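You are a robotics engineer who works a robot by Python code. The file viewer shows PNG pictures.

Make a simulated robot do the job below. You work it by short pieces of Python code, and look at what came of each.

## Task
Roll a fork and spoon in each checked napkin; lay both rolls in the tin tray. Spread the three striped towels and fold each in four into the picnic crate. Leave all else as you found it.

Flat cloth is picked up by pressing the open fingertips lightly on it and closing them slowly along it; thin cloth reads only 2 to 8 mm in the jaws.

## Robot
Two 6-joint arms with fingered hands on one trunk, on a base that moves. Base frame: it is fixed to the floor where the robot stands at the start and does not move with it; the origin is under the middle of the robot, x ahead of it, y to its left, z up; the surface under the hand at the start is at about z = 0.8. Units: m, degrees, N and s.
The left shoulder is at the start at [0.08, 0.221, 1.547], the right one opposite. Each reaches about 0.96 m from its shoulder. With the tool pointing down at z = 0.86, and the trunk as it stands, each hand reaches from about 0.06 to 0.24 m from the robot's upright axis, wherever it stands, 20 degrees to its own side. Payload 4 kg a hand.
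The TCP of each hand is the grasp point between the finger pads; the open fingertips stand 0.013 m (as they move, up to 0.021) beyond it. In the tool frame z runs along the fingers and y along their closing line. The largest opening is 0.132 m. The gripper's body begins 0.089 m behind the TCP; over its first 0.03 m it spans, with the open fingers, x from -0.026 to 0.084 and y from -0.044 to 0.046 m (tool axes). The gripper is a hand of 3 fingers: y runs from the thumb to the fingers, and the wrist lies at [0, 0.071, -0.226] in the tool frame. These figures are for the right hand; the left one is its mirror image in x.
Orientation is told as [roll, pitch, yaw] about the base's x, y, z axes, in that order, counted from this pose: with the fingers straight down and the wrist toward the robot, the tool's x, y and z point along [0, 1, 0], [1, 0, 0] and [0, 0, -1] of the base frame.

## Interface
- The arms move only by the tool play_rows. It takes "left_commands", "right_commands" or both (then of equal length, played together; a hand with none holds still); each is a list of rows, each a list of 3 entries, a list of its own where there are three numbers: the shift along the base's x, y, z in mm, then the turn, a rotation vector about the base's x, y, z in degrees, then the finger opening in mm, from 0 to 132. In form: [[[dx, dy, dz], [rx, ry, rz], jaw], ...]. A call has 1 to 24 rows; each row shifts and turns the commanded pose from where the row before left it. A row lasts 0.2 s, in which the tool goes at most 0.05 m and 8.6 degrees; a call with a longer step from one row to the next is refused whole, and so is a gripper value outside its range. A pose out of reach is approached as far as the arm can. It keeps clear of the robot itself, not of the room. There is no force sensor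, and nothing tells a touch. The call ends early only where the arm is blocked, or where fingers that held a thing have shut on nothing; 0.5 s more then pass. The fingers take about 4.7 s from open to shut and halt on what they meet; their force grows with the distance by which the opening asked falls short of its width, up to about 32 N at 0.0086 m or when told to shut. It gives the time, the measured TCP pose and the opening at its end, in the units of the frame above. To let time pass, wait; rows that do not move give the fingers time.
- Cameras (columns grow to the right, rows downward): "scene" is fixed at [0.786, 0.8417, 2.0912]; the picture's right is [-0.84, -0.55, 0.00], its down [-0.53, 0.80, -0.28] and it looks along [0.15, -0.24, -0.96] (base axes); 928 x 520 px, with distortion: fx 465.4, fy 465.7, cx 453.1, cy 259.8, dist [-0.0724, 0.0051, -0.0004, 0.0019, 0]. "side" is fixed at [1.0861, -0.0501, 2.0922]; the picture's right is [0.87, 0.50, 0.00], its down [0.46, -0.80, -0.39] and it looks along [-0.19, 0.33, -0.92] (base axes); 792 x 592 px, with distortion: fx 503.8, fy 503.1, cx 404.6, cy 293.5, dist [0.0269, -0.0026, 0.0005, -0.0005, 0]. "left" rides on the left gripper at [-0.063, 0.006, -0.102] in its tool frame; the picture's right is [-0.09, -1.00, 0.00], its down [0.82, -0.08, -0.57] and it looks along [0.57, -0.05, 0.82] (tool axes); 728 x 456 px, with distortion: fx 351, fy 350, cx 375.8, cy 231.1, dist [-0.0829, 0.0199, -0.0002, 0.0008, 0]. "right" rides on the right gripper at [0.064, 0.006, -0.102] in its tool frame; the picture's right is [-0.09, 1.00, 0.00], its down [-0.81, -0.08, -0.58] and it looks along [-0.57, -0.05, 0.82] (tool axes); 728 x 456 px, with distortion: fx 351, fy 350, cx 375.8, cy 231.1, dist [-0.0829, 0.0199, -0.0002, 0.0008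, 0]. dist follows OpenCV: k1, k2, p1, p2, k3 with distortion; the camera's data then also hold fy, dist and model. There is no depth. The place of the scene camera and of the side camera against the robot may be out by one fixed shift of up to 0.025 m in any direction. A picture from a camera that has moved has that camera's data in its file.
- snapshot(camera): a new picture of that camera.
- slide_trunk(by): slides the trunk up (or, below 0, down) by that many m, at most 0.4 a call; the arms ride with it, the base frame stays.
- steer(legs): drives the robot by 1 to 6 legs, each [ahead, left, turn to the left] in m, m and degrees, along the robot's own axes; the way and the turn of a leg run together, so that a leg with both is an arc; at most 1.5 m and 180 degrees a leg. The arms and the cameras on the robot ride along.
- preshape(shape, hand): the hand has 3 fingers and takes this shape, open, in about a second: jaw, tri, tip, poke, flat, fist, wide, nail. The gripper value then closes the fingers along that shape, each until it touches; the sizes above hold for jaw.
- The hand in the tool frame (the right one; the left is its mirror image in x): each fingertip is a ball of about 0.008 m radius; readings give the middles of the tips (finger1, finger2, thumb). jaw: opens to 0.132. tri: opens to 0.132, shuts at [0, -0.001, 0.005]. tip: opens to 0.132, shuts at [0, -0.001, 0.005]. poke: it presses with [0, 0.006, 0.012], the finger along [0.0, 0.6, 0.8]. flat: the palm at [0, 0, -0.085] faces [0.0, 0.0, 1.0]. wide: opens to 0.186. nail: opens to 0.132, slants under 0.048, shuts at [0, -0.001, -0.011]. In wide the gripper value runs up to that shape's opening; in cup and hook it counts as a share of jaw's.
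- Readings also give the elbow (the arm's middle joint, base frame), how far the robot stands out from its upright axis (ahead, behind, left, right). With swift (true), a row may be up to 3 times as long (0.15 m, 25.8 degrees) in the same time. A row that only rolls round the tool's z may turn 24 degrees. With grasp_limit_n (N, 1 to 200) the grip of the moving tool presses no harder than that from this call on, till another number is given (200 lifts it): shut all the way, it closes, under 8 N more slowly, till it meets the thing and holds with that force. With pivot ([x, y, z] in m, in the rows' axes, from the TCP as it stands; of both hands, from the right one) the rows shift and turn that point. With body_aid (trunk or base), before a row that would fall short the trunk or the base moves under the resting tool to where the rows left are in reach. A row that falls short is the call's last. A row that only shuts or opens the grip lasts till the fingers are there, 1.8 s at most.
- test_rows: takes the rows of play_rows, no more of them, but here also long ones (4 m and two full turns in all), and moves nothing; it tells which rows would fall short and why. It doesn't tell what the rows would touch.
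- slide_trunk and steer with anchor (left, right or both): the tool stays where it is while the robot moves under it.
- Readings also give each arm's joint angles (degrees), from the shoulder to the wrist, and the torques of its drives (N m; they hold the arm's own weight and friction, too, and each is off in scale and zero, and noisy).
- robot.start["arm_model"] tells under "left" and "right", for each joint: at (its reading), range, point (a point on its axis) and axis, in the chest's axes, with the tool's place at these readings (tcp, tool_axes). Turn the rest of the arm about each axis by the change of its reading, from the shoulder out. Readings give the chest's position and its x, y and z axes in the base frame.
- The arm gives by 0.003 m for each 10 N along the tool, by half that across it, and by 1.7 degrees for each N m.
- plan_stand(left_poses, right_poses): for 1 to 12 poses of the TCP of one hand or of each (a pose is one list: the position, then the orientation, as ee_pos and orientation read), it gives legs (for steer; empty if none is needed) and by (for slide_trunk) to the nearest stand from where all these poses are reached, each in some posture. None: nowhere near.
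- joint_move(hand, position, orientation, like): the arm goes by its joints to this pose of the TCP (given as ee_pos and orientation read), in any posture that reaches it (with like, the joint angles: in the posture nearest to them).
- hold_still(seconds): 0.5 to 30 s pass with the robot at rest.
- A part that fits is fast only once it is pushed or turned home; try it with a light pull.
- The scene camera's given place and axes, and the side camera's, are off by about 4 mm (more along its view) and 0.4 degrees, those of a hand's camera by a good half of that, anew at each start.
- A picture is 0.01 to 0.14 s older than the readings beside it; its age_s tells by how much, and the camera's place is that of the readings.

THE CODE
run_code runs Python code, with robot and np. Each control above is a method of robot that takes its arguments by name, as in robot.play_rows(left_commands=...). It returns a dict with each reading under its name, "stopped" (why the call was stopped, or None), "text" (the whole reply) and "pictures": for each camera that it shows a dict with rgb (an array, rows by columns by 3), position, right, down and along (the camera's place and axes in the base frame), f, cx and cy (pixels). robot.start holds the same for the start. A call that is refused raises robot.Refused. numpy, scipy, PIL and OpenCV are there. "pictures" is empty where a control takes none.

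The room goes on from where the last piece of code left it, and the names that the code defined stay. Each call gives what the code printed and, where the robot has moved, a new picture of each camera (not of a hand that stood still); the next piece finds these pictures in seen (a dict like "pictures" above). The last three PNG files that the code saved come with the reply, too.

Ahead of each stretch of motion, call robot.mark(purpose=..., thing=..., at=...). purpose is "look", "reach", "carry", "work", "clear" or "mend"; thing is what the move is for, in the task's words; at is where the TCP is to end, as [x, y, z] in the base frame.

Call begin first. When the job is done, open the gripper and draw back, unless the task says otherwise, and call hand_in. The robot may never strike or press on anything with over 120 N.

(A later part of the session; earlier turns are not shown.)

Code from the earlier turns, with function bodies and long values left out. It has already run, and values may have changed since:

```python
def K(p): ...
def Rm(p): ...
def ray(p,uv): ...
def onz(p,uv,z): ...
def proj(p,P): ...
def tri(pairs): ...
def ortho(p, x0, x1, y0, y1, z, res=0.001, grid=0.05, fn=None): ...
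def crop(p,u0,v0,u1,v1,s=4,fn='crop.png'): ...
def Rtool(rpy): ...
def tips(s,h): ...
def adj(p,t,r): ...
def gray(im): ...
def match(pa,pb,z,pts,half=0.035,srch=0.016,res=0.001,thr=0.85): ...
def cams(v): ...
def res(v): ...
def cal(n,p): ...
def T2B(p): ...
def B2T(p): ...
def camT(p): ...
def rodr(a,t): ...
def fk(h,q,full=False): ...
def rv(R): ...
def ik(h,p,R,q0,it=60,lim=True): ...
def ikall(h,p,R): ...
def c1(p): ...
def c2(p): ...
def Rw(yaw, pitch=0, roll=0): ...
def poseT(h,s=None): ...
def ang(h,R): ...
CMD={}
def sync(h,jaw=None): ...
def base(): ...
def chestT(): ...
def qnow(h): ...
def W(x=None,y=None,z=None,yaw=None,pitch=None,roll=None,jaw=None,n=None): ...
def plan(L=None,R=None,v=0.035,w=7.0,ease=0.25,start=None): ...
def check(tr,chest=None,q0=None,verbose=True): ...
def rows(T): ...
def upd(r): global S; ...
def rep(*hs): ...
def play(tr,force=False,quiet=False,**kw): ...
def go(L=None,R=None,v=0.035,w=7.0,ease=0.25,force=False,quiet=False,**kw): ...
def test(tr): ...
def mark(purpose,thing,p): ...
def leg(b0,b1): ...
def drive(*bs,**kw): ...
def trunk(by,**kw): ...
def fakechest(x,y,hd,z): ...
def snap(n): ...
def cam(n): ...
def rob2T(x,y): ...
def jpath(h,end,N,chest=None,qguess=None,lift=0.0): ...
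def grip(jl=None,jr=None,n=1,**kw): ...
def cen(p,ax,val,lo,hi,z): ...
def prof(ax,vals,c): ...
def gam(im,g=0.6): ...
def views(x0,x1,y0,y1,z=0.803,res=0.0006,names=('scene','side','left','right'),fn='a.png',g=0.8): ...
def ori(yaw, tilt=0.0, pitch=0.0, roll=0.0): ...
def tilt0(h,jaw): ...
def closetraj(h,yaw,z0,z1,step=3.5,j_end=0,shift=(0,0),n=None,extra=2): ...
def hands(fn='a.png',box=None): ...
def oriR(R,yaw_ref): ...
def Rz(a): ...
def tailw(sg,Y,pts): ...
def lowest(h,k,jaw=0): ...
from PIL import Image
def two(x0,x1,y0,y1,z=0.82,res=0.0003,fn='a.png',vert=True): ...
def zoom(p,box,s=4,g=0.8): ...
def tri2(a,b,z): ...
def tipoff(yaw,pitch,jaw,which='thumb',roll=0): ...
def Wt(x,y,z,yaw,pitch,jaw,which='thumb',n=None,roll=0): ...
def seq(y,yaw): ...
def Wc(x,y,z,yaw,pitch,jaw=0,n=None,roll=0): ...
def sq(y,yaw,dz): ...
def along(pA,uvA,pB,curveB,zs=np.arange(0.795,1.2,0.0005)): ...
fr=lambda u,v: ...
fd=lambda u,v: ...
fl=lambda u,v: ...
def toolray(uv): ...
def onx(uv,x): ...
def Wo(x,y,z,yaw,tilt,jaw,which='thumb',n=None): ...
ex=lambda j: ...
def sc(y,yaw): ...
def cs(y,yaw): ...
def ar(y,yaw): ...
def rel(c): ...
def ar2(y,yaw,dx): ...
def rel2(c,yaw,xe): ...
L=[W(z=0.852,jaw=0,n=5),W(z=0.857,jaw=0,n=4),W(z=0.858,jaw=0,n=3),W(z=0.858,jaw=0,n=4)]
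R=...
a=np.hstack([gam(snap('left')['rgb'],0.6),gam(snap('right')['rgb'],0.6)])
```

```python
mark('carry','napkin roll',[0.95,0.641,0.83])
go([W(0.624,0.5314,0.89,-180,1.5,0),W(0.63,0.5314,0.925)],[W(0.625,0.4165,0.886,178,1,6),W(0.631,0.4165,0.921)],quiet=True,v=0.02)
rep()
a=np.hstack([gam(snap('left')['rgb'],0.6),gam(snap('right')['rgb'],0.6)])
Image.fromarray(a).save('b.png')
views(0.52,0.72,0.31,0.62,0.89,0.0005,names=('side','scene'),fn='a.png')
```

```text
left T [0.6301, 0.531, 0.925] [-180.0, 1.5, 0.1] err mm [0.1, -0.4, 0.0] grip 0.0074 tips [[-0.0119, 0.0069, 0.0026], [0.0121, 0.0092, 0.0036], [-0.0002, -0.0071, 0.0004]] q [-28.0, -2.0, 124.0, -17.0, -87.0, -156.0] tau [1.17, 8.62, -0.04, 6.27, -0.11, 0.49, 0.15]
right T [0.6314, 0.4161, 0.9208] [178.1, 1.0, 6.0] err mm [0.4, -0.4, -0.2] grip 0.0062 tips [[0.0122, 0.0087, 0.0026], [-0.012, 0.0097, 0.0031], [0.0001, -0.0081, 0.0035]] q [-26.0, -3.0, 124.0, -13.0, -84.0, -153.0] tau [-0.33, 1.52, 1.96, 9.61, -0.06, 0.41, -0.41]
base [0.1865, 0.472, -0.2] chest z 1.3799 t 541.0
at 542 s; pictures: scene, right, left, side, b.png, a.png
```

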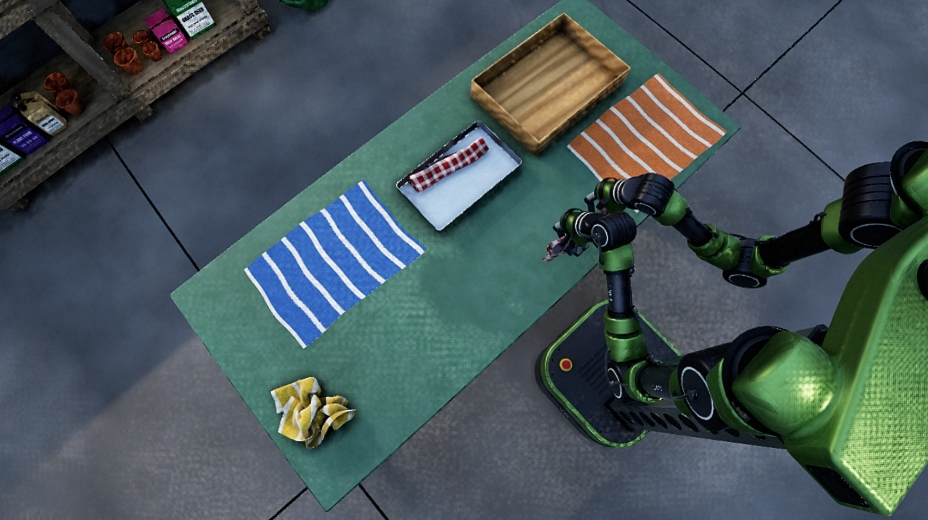

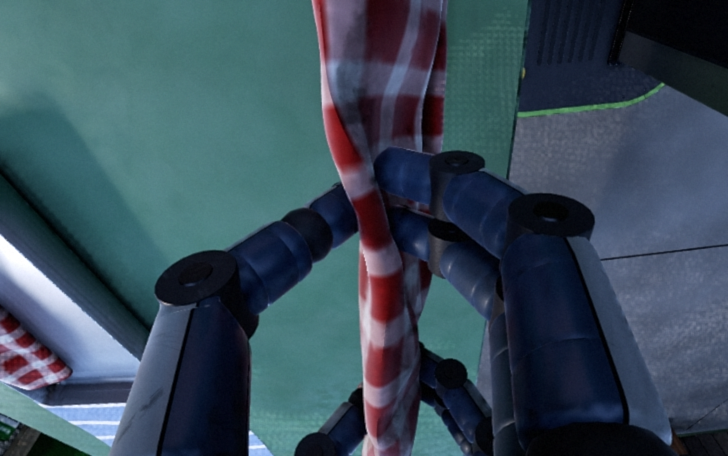

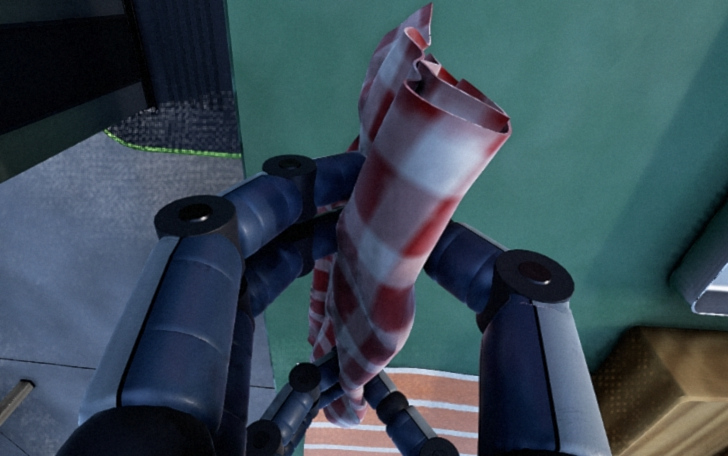

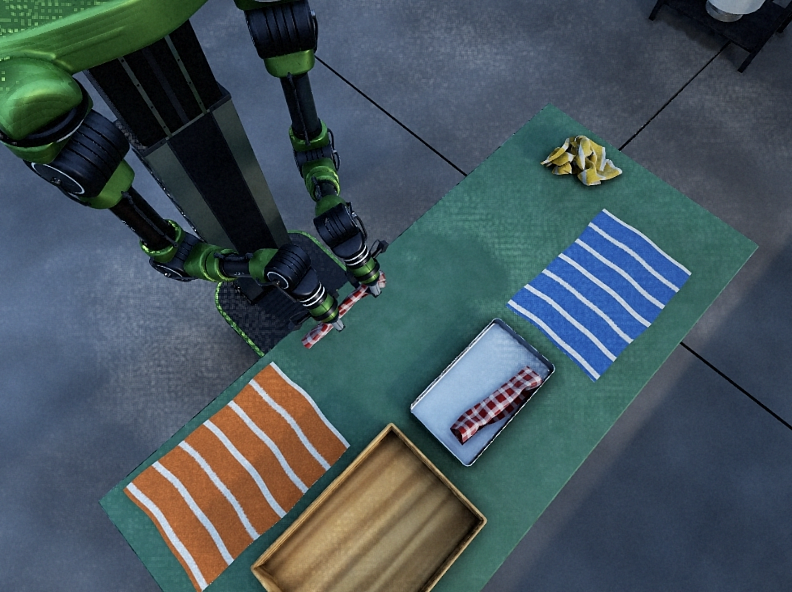

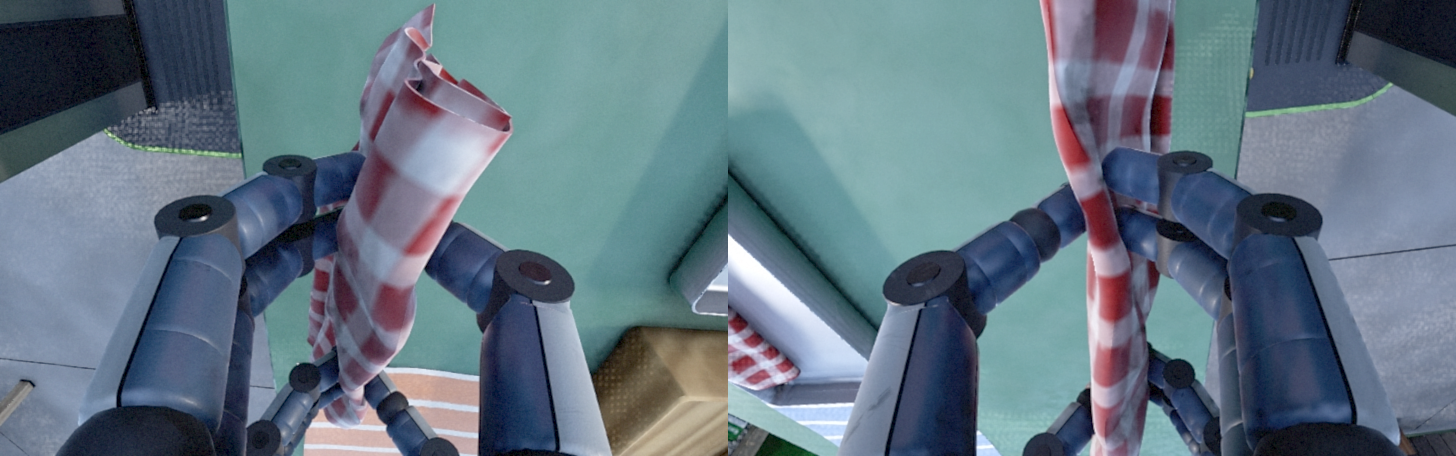

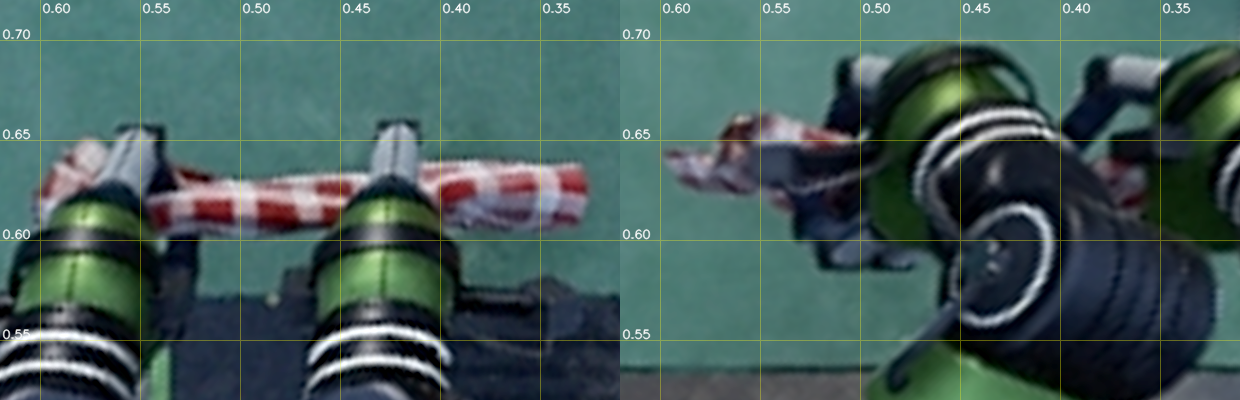

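```python
drive((0.37,0.5805,0))
rep()
yL=CMD['left'][1];yR=CMD['right'][1];xL=CMD['left'][0];xR=CMD['right'][0]
for h in CMD: CMD[h][6]=0
go([W(0.93,0.64,0.92,-180,1.5,0),W(1.015,0.64,0.895,-180,2,0)],[W(0.93,0.525,0.916,178,1,6),W(1.012,0.525,0.892,178,2,6)],v=0.03)
rep()
views(0.88,1.12,0.39,0.76,0.83,0.0005,names=('side','scene'),fn='a.png')
Image.fromarray(np.hstack([gam(snap('left')['rgb'],0.6),gam(snap('right')['rgb'],0.6)])).save('b.png')
```

```text
left T [0.8178, 0.6449, 0.925] [-179.5, 1.5, 0.1] err mm [0.0, 0.0, 0.0] grip 0.0062 tips [[-0.0119, 0.0069, 0.0026], [0.0121, 0.0092, 0.0036], [0.0, -0.0062, 0.0014]] q [-28.0, -2.0, 124.0, -17.0, -87.0, -156.0] tau [1.75, 6.77, 0.24, 6.6, -0.17, 0.63, 0.18]
right T [0.8199, 0.5295, 0.9208] [178.6, 1.2, 5.9] err mm [0.0, 0.0, 0.0] grip 0.0055 tips [[0.0122, 0.0087, 0.0026], [-0.0109, 0.0094, 0.0041], [0.0001, -0.0081, 0.0035]] q [-26.0, -3.0, 124.0, -13.0, -84.0, -153.0] tau [-0.63, 1.21, 0.74, 8.82, -0.16, 0.52, -0.34]
base [0.3743, 0.5781, 0.5] chest z 1.3799 t 549.4
left 8 rows err 0.0000 margin [79.0, 65.0, 24.0, 147.0, 28.0, 10.0] maxstep 7.0 end [-18.0, 24.0, 83.0, -11.0, -71.0, -162.0]
right 8 rows err 0.0000 margin [81.0, 63.0, 24.0, 151.0, 31.0, 12.0] maxstep 7.0 end [-16.0, 23.0, 85.0, -7.0, -71.0, -160.0]
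arm gap (axes) 0.115
left T [1.0143, 0.6397, 0.8955] [-180.0, 2.1, 0.2] err mm [-0.7, -0.3, 0.5] grip 0.0062 tips [[-0.0119, 0.0083, 0.003], [0.0121, 0.0092, 0.0036], [0.0, -0.0062, 0.0014]] q [-18.0, 24.0, 85.0, -12.0, -72.0, -162.0] tau [1.99, 16.47, -0.25, 6.31, -0.05, 0.76, 0.11]
right T [1.0115, 0.5247, 0.8916] [178.1, 1.9, 5.9] err mm [-0.5, -0.3, -0.4] grip 0.002 tips [[0.0113, 0.0085, 0.0042], [-0.0116, 0.0077, 0.0039], [0.0, -0.0073, 0.0029]] q [-16.0, 22.0, 87.0, -7.0, -71.0, -160.0] tau [-0.93, 7.35, 1.12, 9.49, -0.07, 0.59, -0.31]
base [0.3742, 0.5779, 0.5] chest z 1.3799 t 552.4
at 553 s; pictures: scene, right, left, side, a.png, b.png
```

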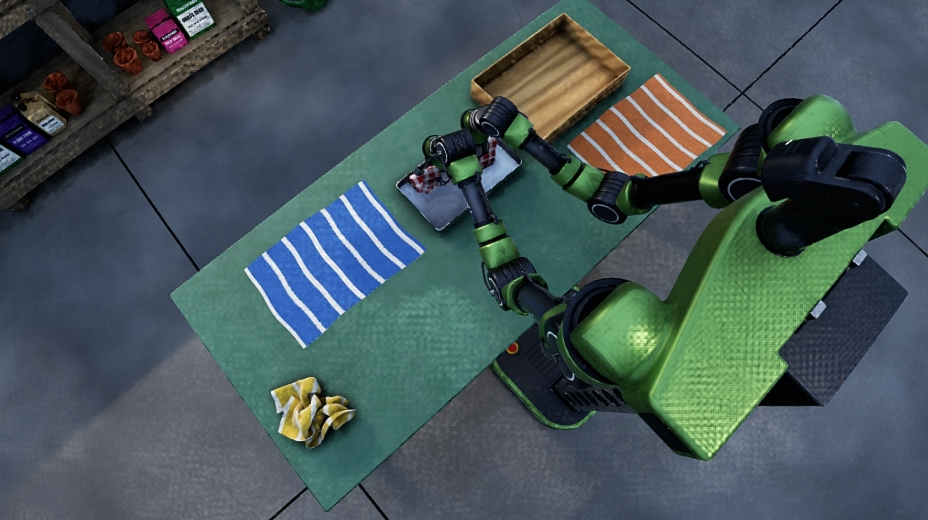

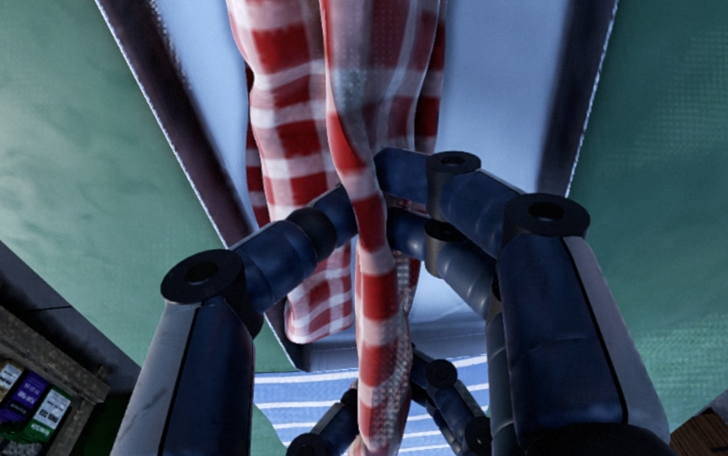

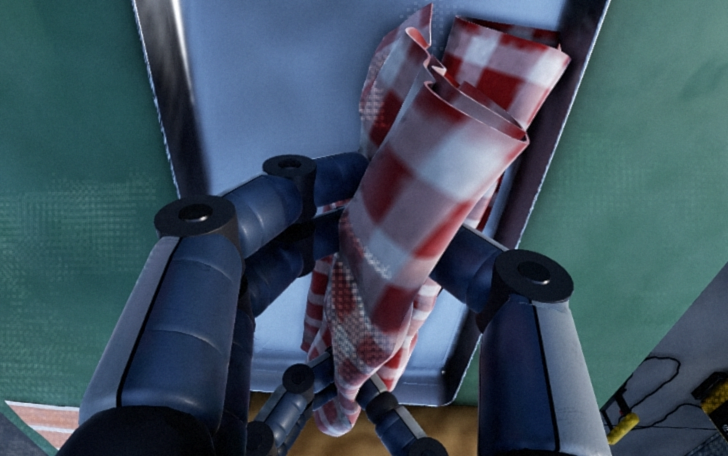

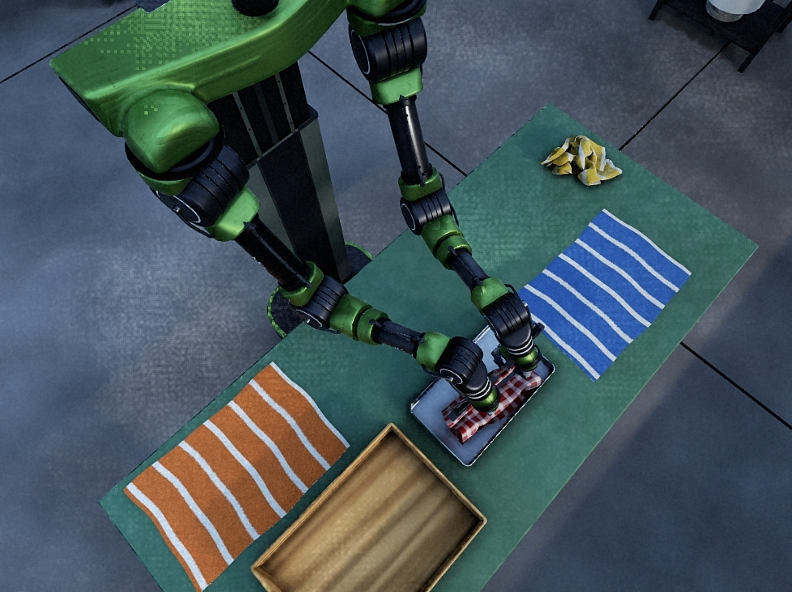

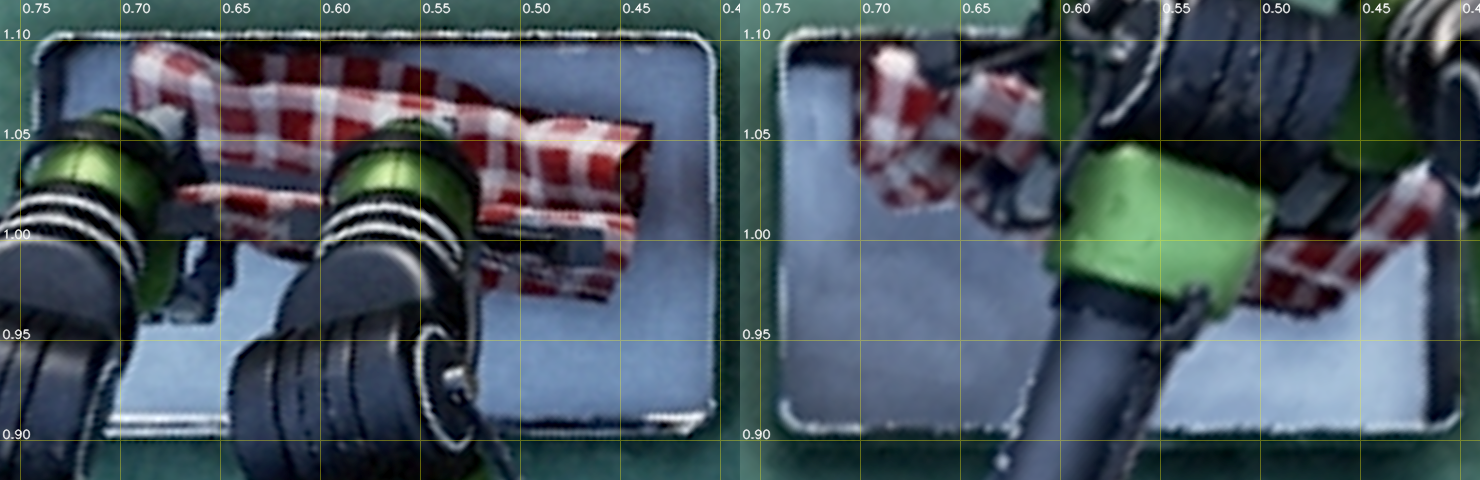

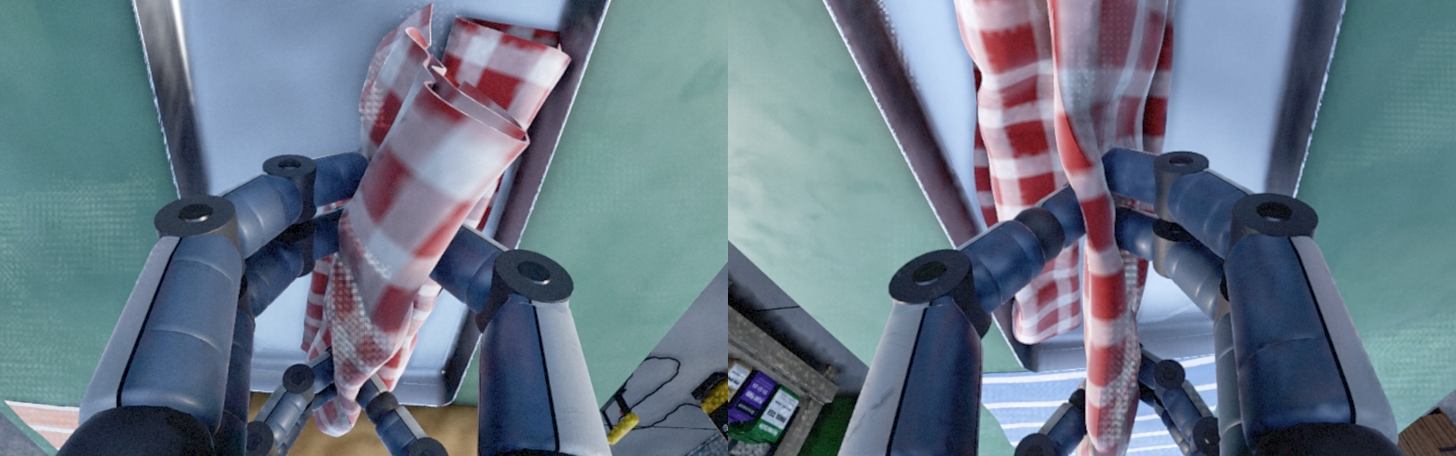

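```python
P=[(1.06,0.90,2),(1.085,0.888,2),(1.08,0.864,3),(1.035,0.857,5),(0.995,0.849,8),(0.968,0.838,10)]
go([W(x,0.64,z+0.002,-180,p,0) for x,z,p in P],[W(x-0.008,0.525,z,178,p,6) for x,z,p in P],v=0.016)
rep()
views(0.88,1.12,0.39,0.76,0.815,0.0005,names=('side','scene'),fn='a.png')
Image.fromarray(np.hstack([gam(snap('left')['rgb'],0.6),gam(snap('right')['rgb'],0.6)])).save('b.png')
```

```text
left 16 rows err 0.0001 margin [88.0, 87.0, 59.0, 153.0, 42.0, 9.0] maxstep 6.0 end [-19.0, 21.0, 81.0, -9.0, -73.0, -161.0]
right 16 rows err 0.0001 margin [91.0, 84.0, 61.0, 157.0, 43.0, 11.0] maxstep 5.0 end [-16.0, 18.0, 84.0, -5.0, -72.0, -159.0]
arm gap (axes) 0.115
left T [0.9674, 0.6401, 0.8408] [-179.9, 9.8, 0.1] err mm [-0.6, 0.1, 0.8] grip 0.0062 tips [[-0.0121, 0.0075, 0.0025], [0.0121, 0.0092, 0.0036], [0.0, -0.0062, 0.0014]] q [-19.0, 20.0, 82.0, -10.0, -74.0, -161.0] tau [1.09, 15.14, 0.39, 6.83, 0.0, 0.51, 0.14]
right T [0.9598, 0.5247, 0.8381] [178.0, 9.7, 6.0] err mm [-0.2, -0.3, 0.1] grip 0.0012 tips [[0.0118, 0.0077, 0.0052], [-0.0116, 0.0077, 0.0039], [0.0, -0.0073, 0.0029]] q [-16.0, 18.0, 85.0, -5.0, -73.0, -159.0] tau [-0.99, 5.98, 1.2, 10.08, 0.01, 0.41, -0.34]
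base [0.3742, 0.5779, 0.5] chest z 1.3799 t 556.4
at 556 s; pictures: scene, right, left, side, a.png, b.png
```

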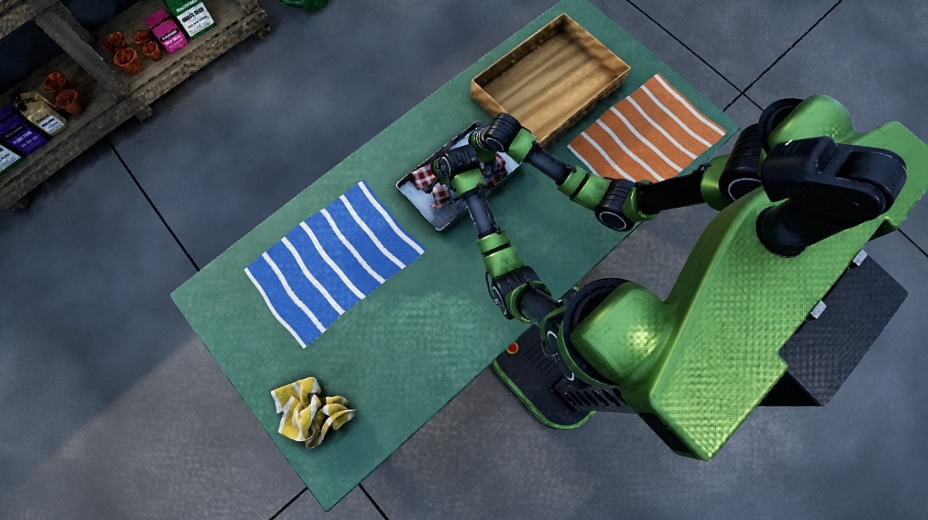

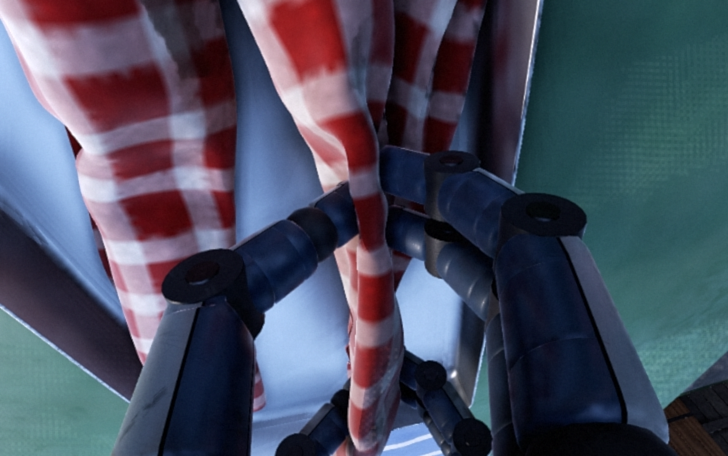

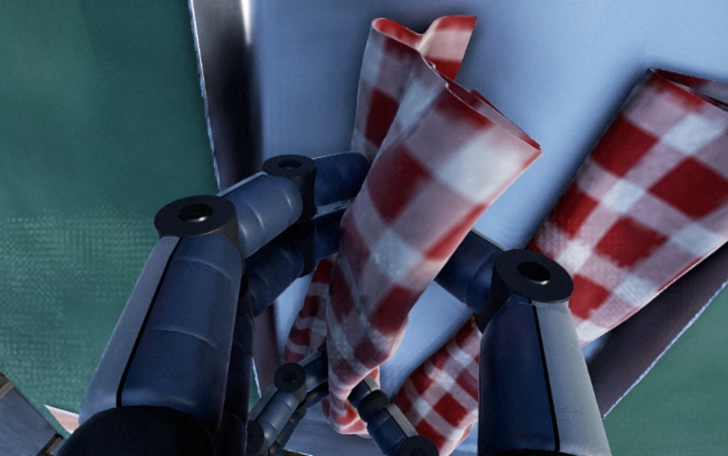

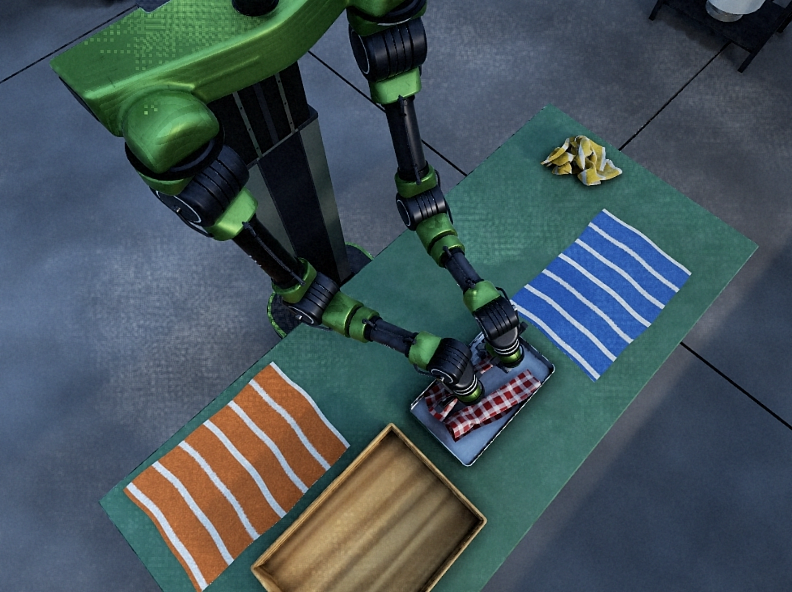

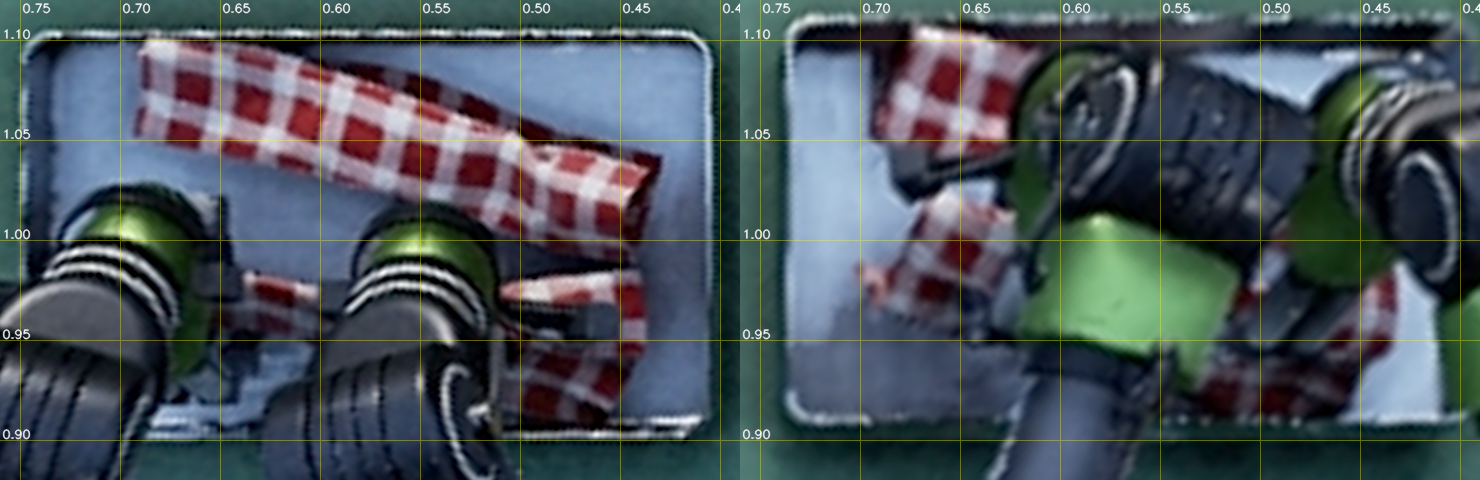

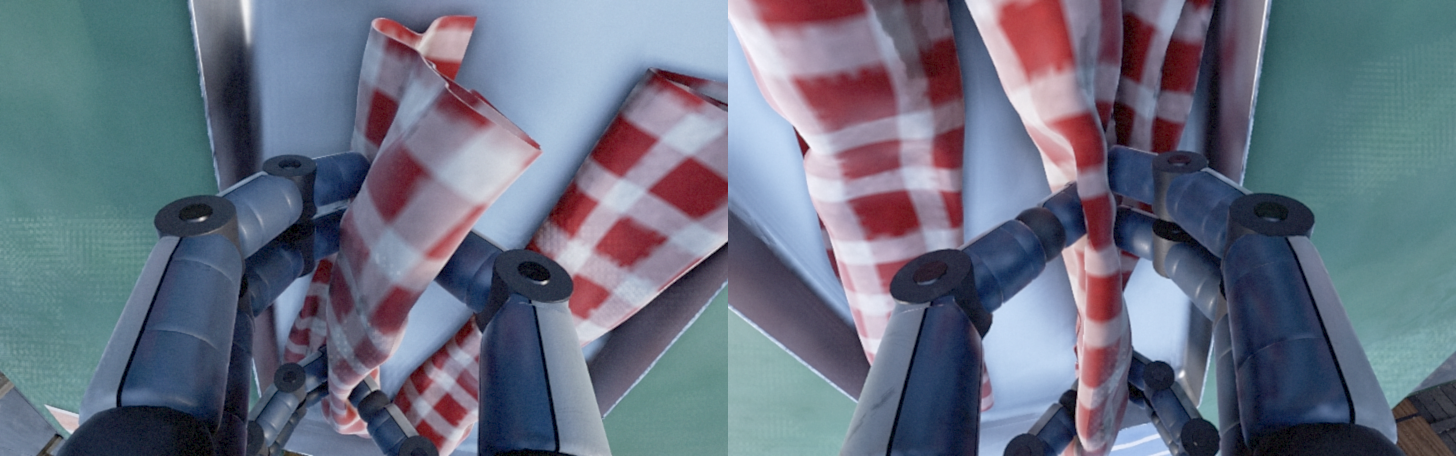

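```python
mark('mend','napkin roll',[1.05,0.64,0.895])
P=[(0.972,0.865,4),(0.995,0.895,-12),(1.05,0.905,-35)]
go([W(x,0.64,z+0.002,-180,p,0) for x,z,p in P],[W(x-0.004,0.525,z,178,p,6) for x,z,p in P],v=0.02,w=6)
rep()
views(0.90,1.14,0.39,0.76,0.86,0.0005,names=('side','scene'),fn='a.png')
Image.fromarray(np.hstack([gam(snap('left')['rgb'],0.6),gam(snap('right')['rgb'],0.6)])).save('b.png')
print(snap('side')['position'],snap('scene')['position'])
```

```text
left 10 rows err 0.0001 margin [85.0, 76.0, 50.0, 126.0, 42.0, 11.0] maxstep 7.0 end [-22.0, 10.0, 93.0, -38.0, -34.0, -141.0]
right 10 rows err 0.0001 margin [87.0, 74.0, 48.0, 127.0, 43.0, 13.0] maxstep 7.0 end [-20.0, 8.0, 94.0, -37.0, -34.0, -135.0]
arm gap (axes) 0.115
left T [1.0494, 0.6404, 0.9077] [-179.8, -34.8, 0.2] err mm [-0.6, 0.4, 0.7] grip 0.0059 tips [[-0.0121, 0.0075, 0.0025], [0.012, 0.0086, 0.0032], [0.0, -0.0062, 0.0014]] q [-22.0, 9.0, 94.0, -38.0, -35.0, -141.0] tau [1.51, 12.3, 0.78, 7.16, -0.32, 1.03, 0.2]
right T [1.0457, 0.5248, 0.905] [177.9, -35.1, 5.8] err mm [-0.3, -0.2, 0.0] grip 0.0008 tips [[0.0118, 0.0077, 0.0052], [-0.0116, 0.0077, 0.0039], [0.0, -0.0073, 0.0029]] q [-20.0, 7.0, 95.0, -38.0, -34.0, -135.0] tau [-0.54, 4.51, 0.66, 10.28, -0.09, 0.78, -0.39]
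base [0.3742, 0.5779, 0.5] chest z 1.3799 t 559.0
[1.05244647 0.23995863 2.08425758] [0.53481609 1.01964892 2.08356851]
at 559 s; pictures: scene, right, left, side, a.png, b.png
```

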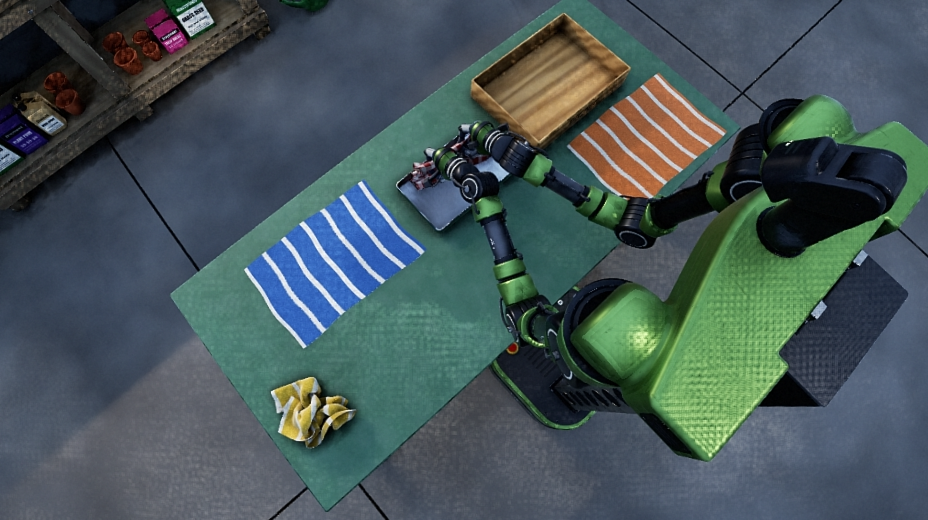

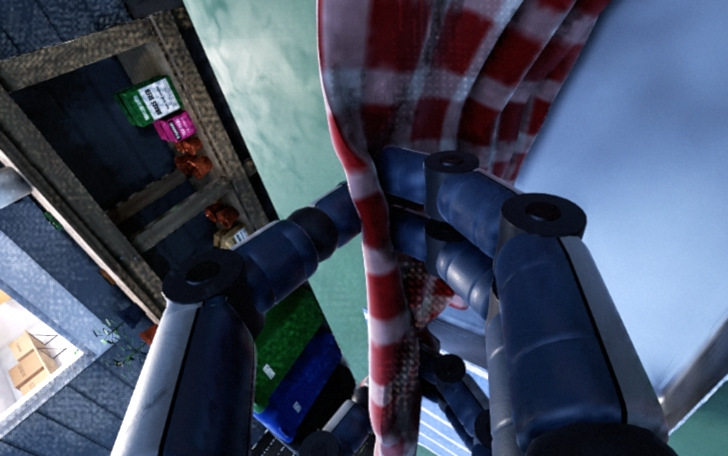

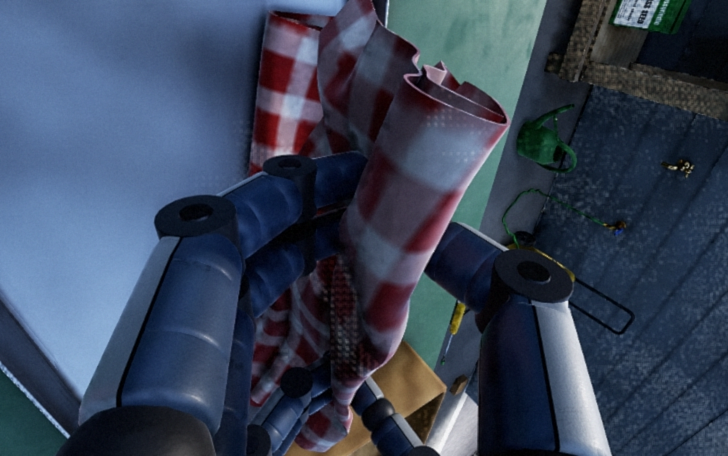

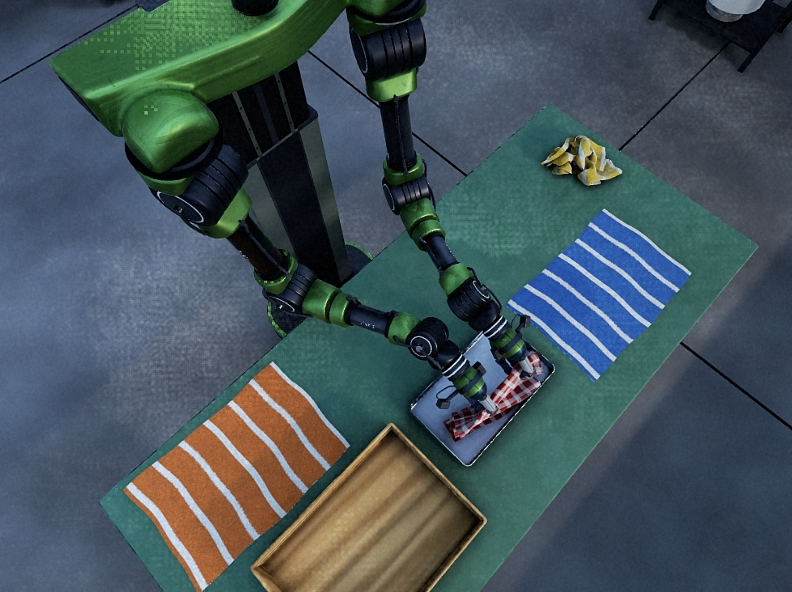

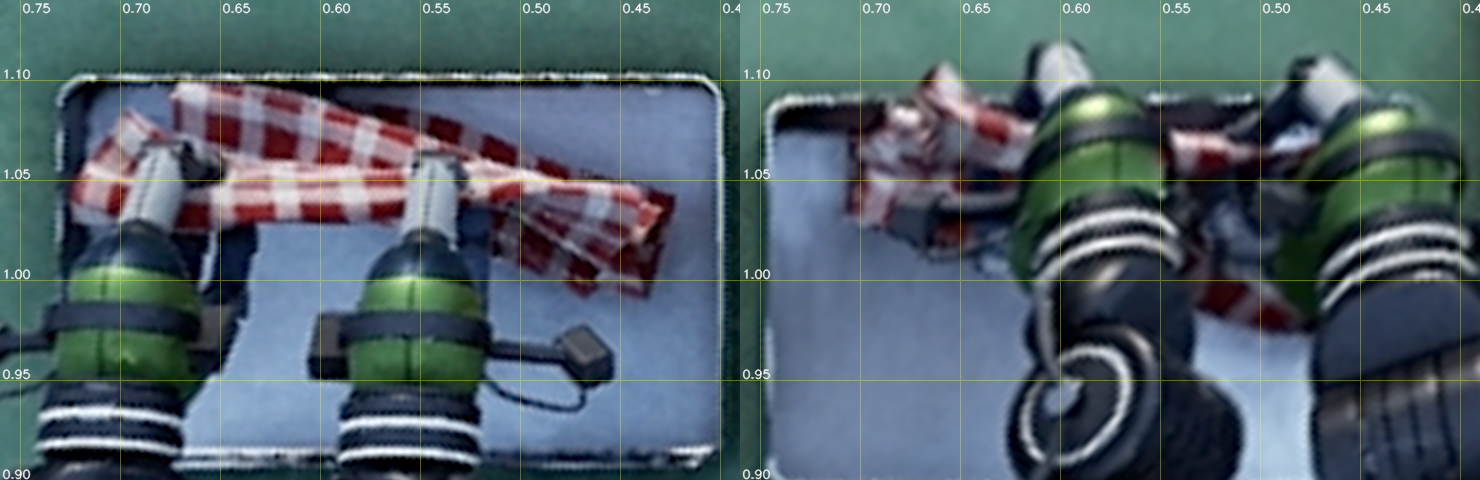

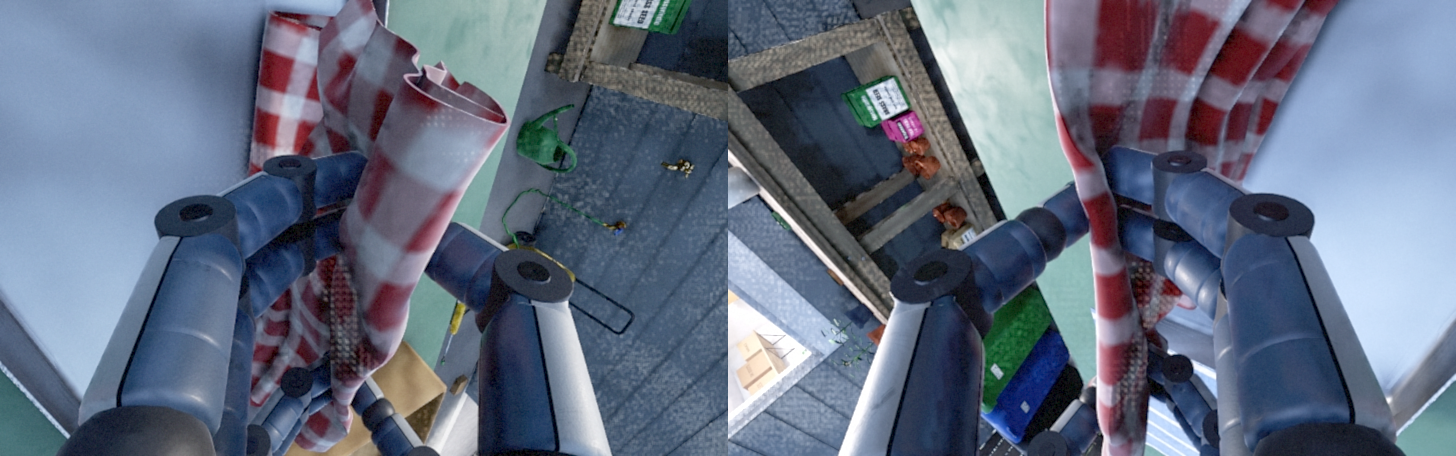

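```python
P=[(1.055,0.935,-24),(1.06,0.965,-12)]
go([W(x,0.64,z+0.002,-180,p,0) for x,z,p in P],[W(x-0.004,0.525,z,178,p,6) for x,z,p in P],v=0.02,w=6,quiet=True)
rep()
sc_=snap('scene');sd=snap('side')
Image.fromarray(np.hstack([np.asarray(zoom(sc_,(385,90,545,240),5,0.7)),np.asarray(zoom(sd,(405,330,565,480),5,0.7))])).save('a.png')
Image.fromarray(np.hstack([gam(snap('left')['rgb'],0.6),gam(snap('right')['rgb'],0.6)])).save('b.png')
```

```text
left T [1.0596, 0.6403, 0.9677] [-179.8, -11.9, -0.1] err mm [-0.4, 0.3, 0.7] grip 0.0059 tips [[-0.0121, 0.0075, 0.0025], [0.012, 0.0086, 0.0032], [0.0, -0.0062, 0.0014]] q [-19.0, 25.0, 92.0, -16.0, -67.0, -162.0] tau [1.22, 16.1, -0.38, 6.16, -0.03, 0.8, 0.18]
right T [1.0561, 0.5244, 0.9649] [177.8, -12.3, 5.9] err mm [0.1, -0.6, -0.1] grip 0.0008 tips [[0.0118, 0.0077, 0.0052], [-0.0116, 0.0077, 0.0039], [0.0, -0.0073, 0.0029]] q [-17.0, 23.0, 94.0, -12.0, -66.0, -158.0] tau [-0.58, 7.53, 0.85, 9.69, -0.21, 0.65, -0.18]
base [0.3742, 0.5779, 0.5] chest z 1.3799 t 561.5
at 563 s; pictures: scene, right, left, side, a.png, b.png
```

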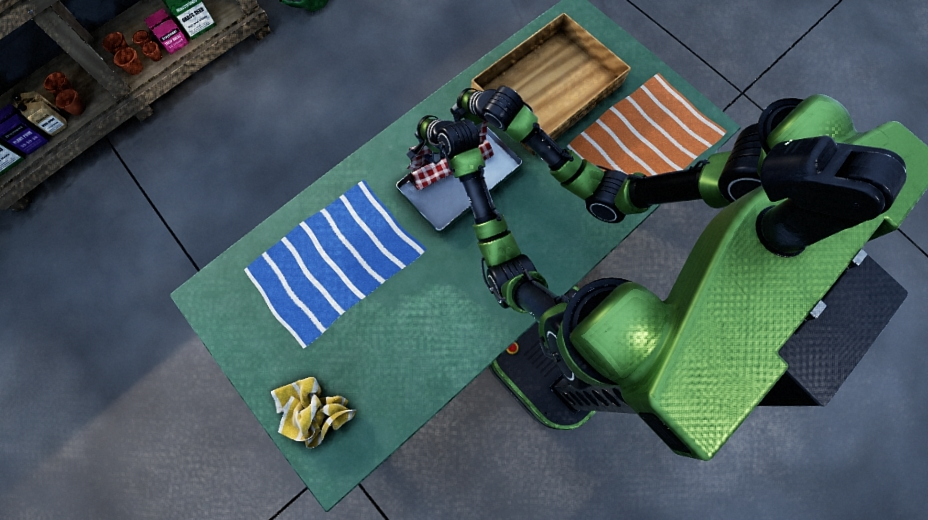

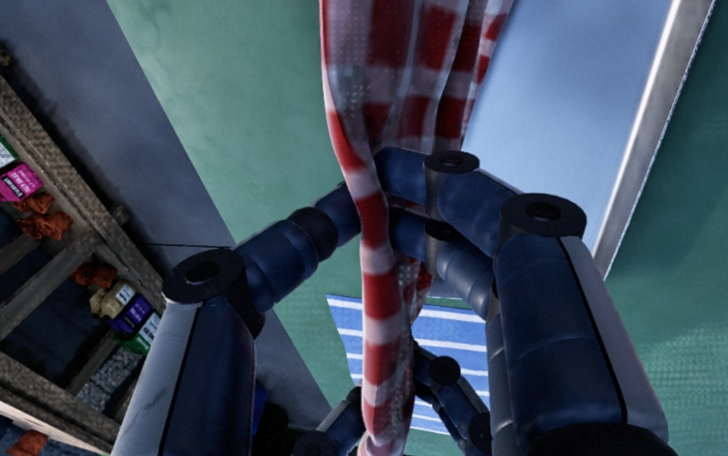

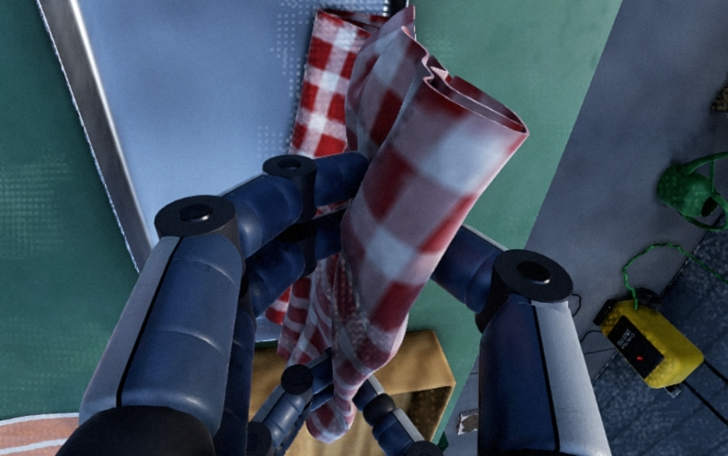

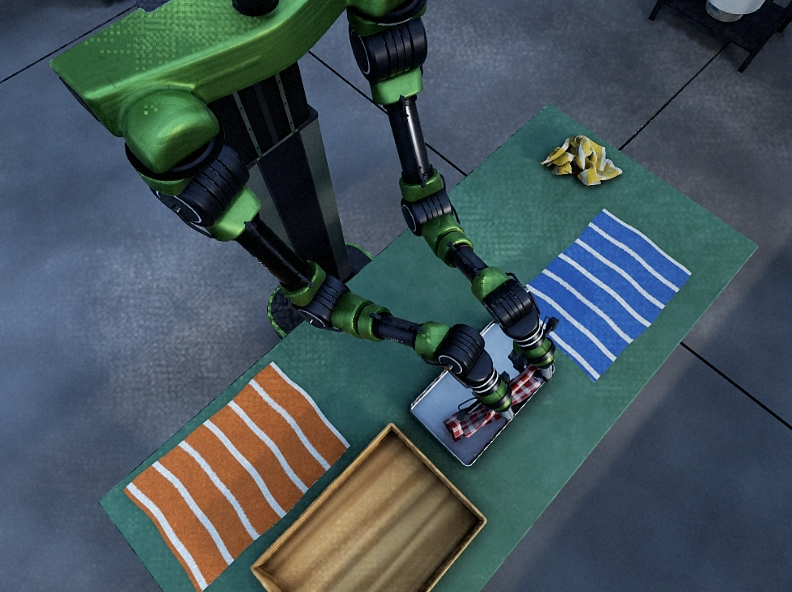

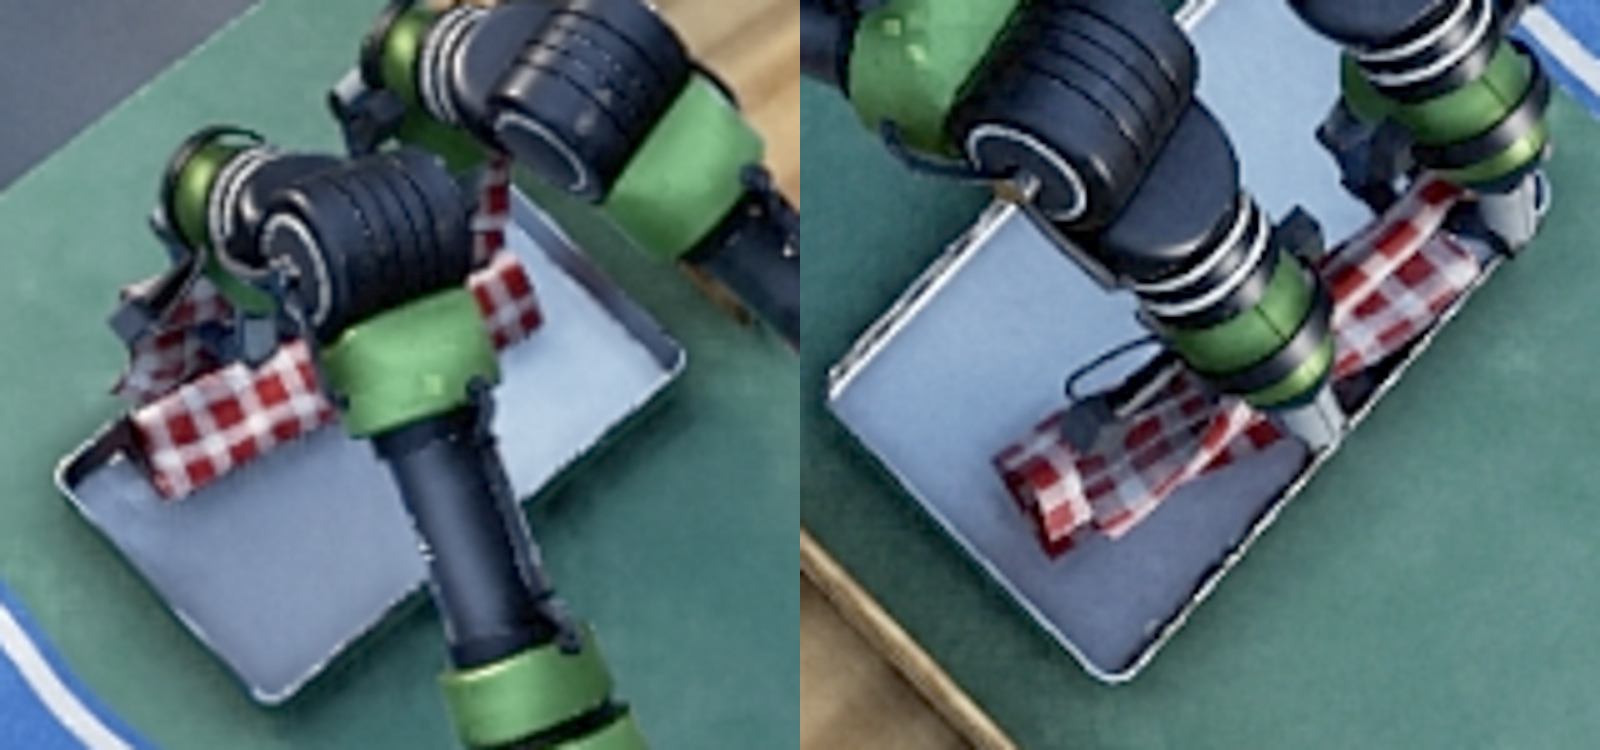

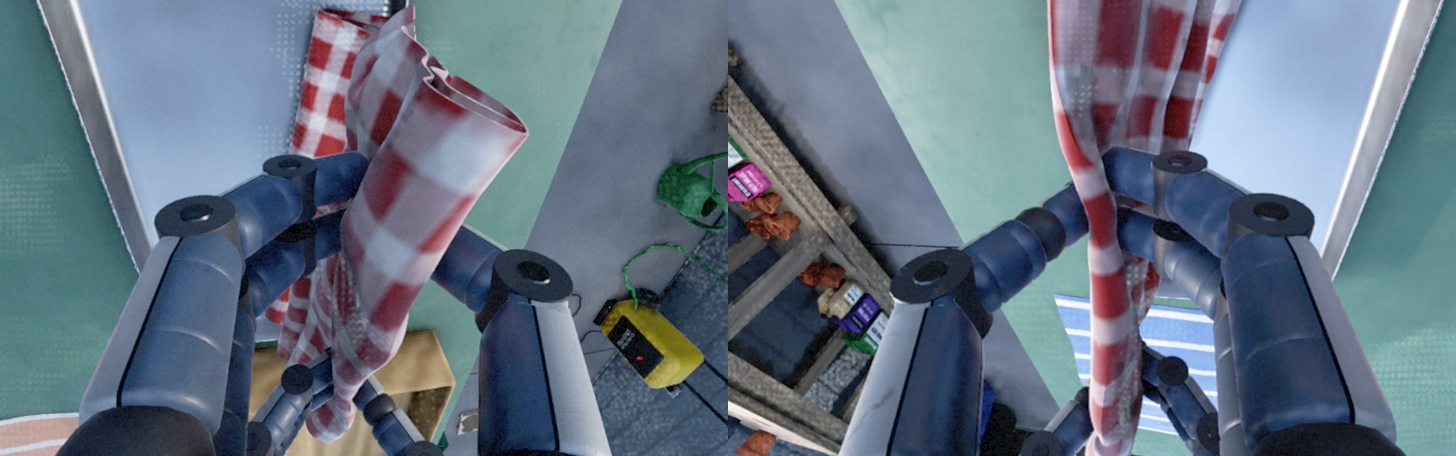

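```python
PL=[(1.095,0.96,-18),(1.12,0.94,-20),(1.11,0.888,-20),(1.078,0.860,-15),(1.022,0.854,-5),(0.98,0.844,5),(0.953,0.831,12)]
PR=[(1.09,0.972,-18),(1.115,0.964,-20),(1.105,0.915,-20),(1.07,0.888,-15),(1.01,0.882,-5),(0.965,0.872,5),(0.937,0.858,12)]
go([W(x,0.64,z,-180,p,0) for x,z,p in PL],[W(x,0.529,z,178,p,7) for x,z,p in PR],v=0.018,w=6)
rep()
views(0.88,1.12,0.39,0.76,0.815,0.0005,names=('side','scene'),fn='a.png')
Image.fromarray(np.hstack([gam(snap('left')['rgb'],0.6),gam(snap('right')['rgb'],0.6)])).save('b.png')
```

```text
left 20 rows err 0.0001 margin [88.0, 86.0, 56.0, 142.0, 41.0, 10.0] maxstep 5.0 end [-19.0, 20.0, 81.0, -9.0, -74.0, -161.0]
right 20 rows err 0.0001 margin [90.0, 83.0, 54.0, 147.0, 37.0, 13.0] maxstep 4.0 end [-17.0, 17.0, 90.0, -3.0, -78.0, -159.0]
arm gap (axes) 0.111
left T [0.9528, 0.6402, 0.8317] [-180.0, 12.1, -0.1] err mm [-0.2, 0.2, 0.7] grip 0.0059 tips [[-0.0121, 0.0075, 0.0025], [0.012, 0.0086, 0.0032], [0.0, -0.0062, 0.0014]] q [-19.0, 19.0, 82.0, -9.0, -75.0, -161.0] tau [1.2, 15.12, -0.2, 6.74, 0.07, 0.49, 0.13]
right T [0.937, 0.5285, 0.8581] [178.1, 11.9, 7.0] err mm [0.0, -0.5, 0.1] grip 0.0012 tips [[0.0118, 0.0077, 0.0052], [-0.0116, 0.0077, 0.0039], [-0.0002, -0.0059, 0.0033]] q [-17.0, 16.0, 91.0, -4.0, -78.0, -159.0] tau [-0.87, 6.37, 1.3, 8.54, 0.18, 0.33, -0.31]
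base [0.3742, 0.5779, 0.5] chest z 1.3799 t 566.9
at 568 s; pictures: scene, right, left, side, a.png, b.png
```

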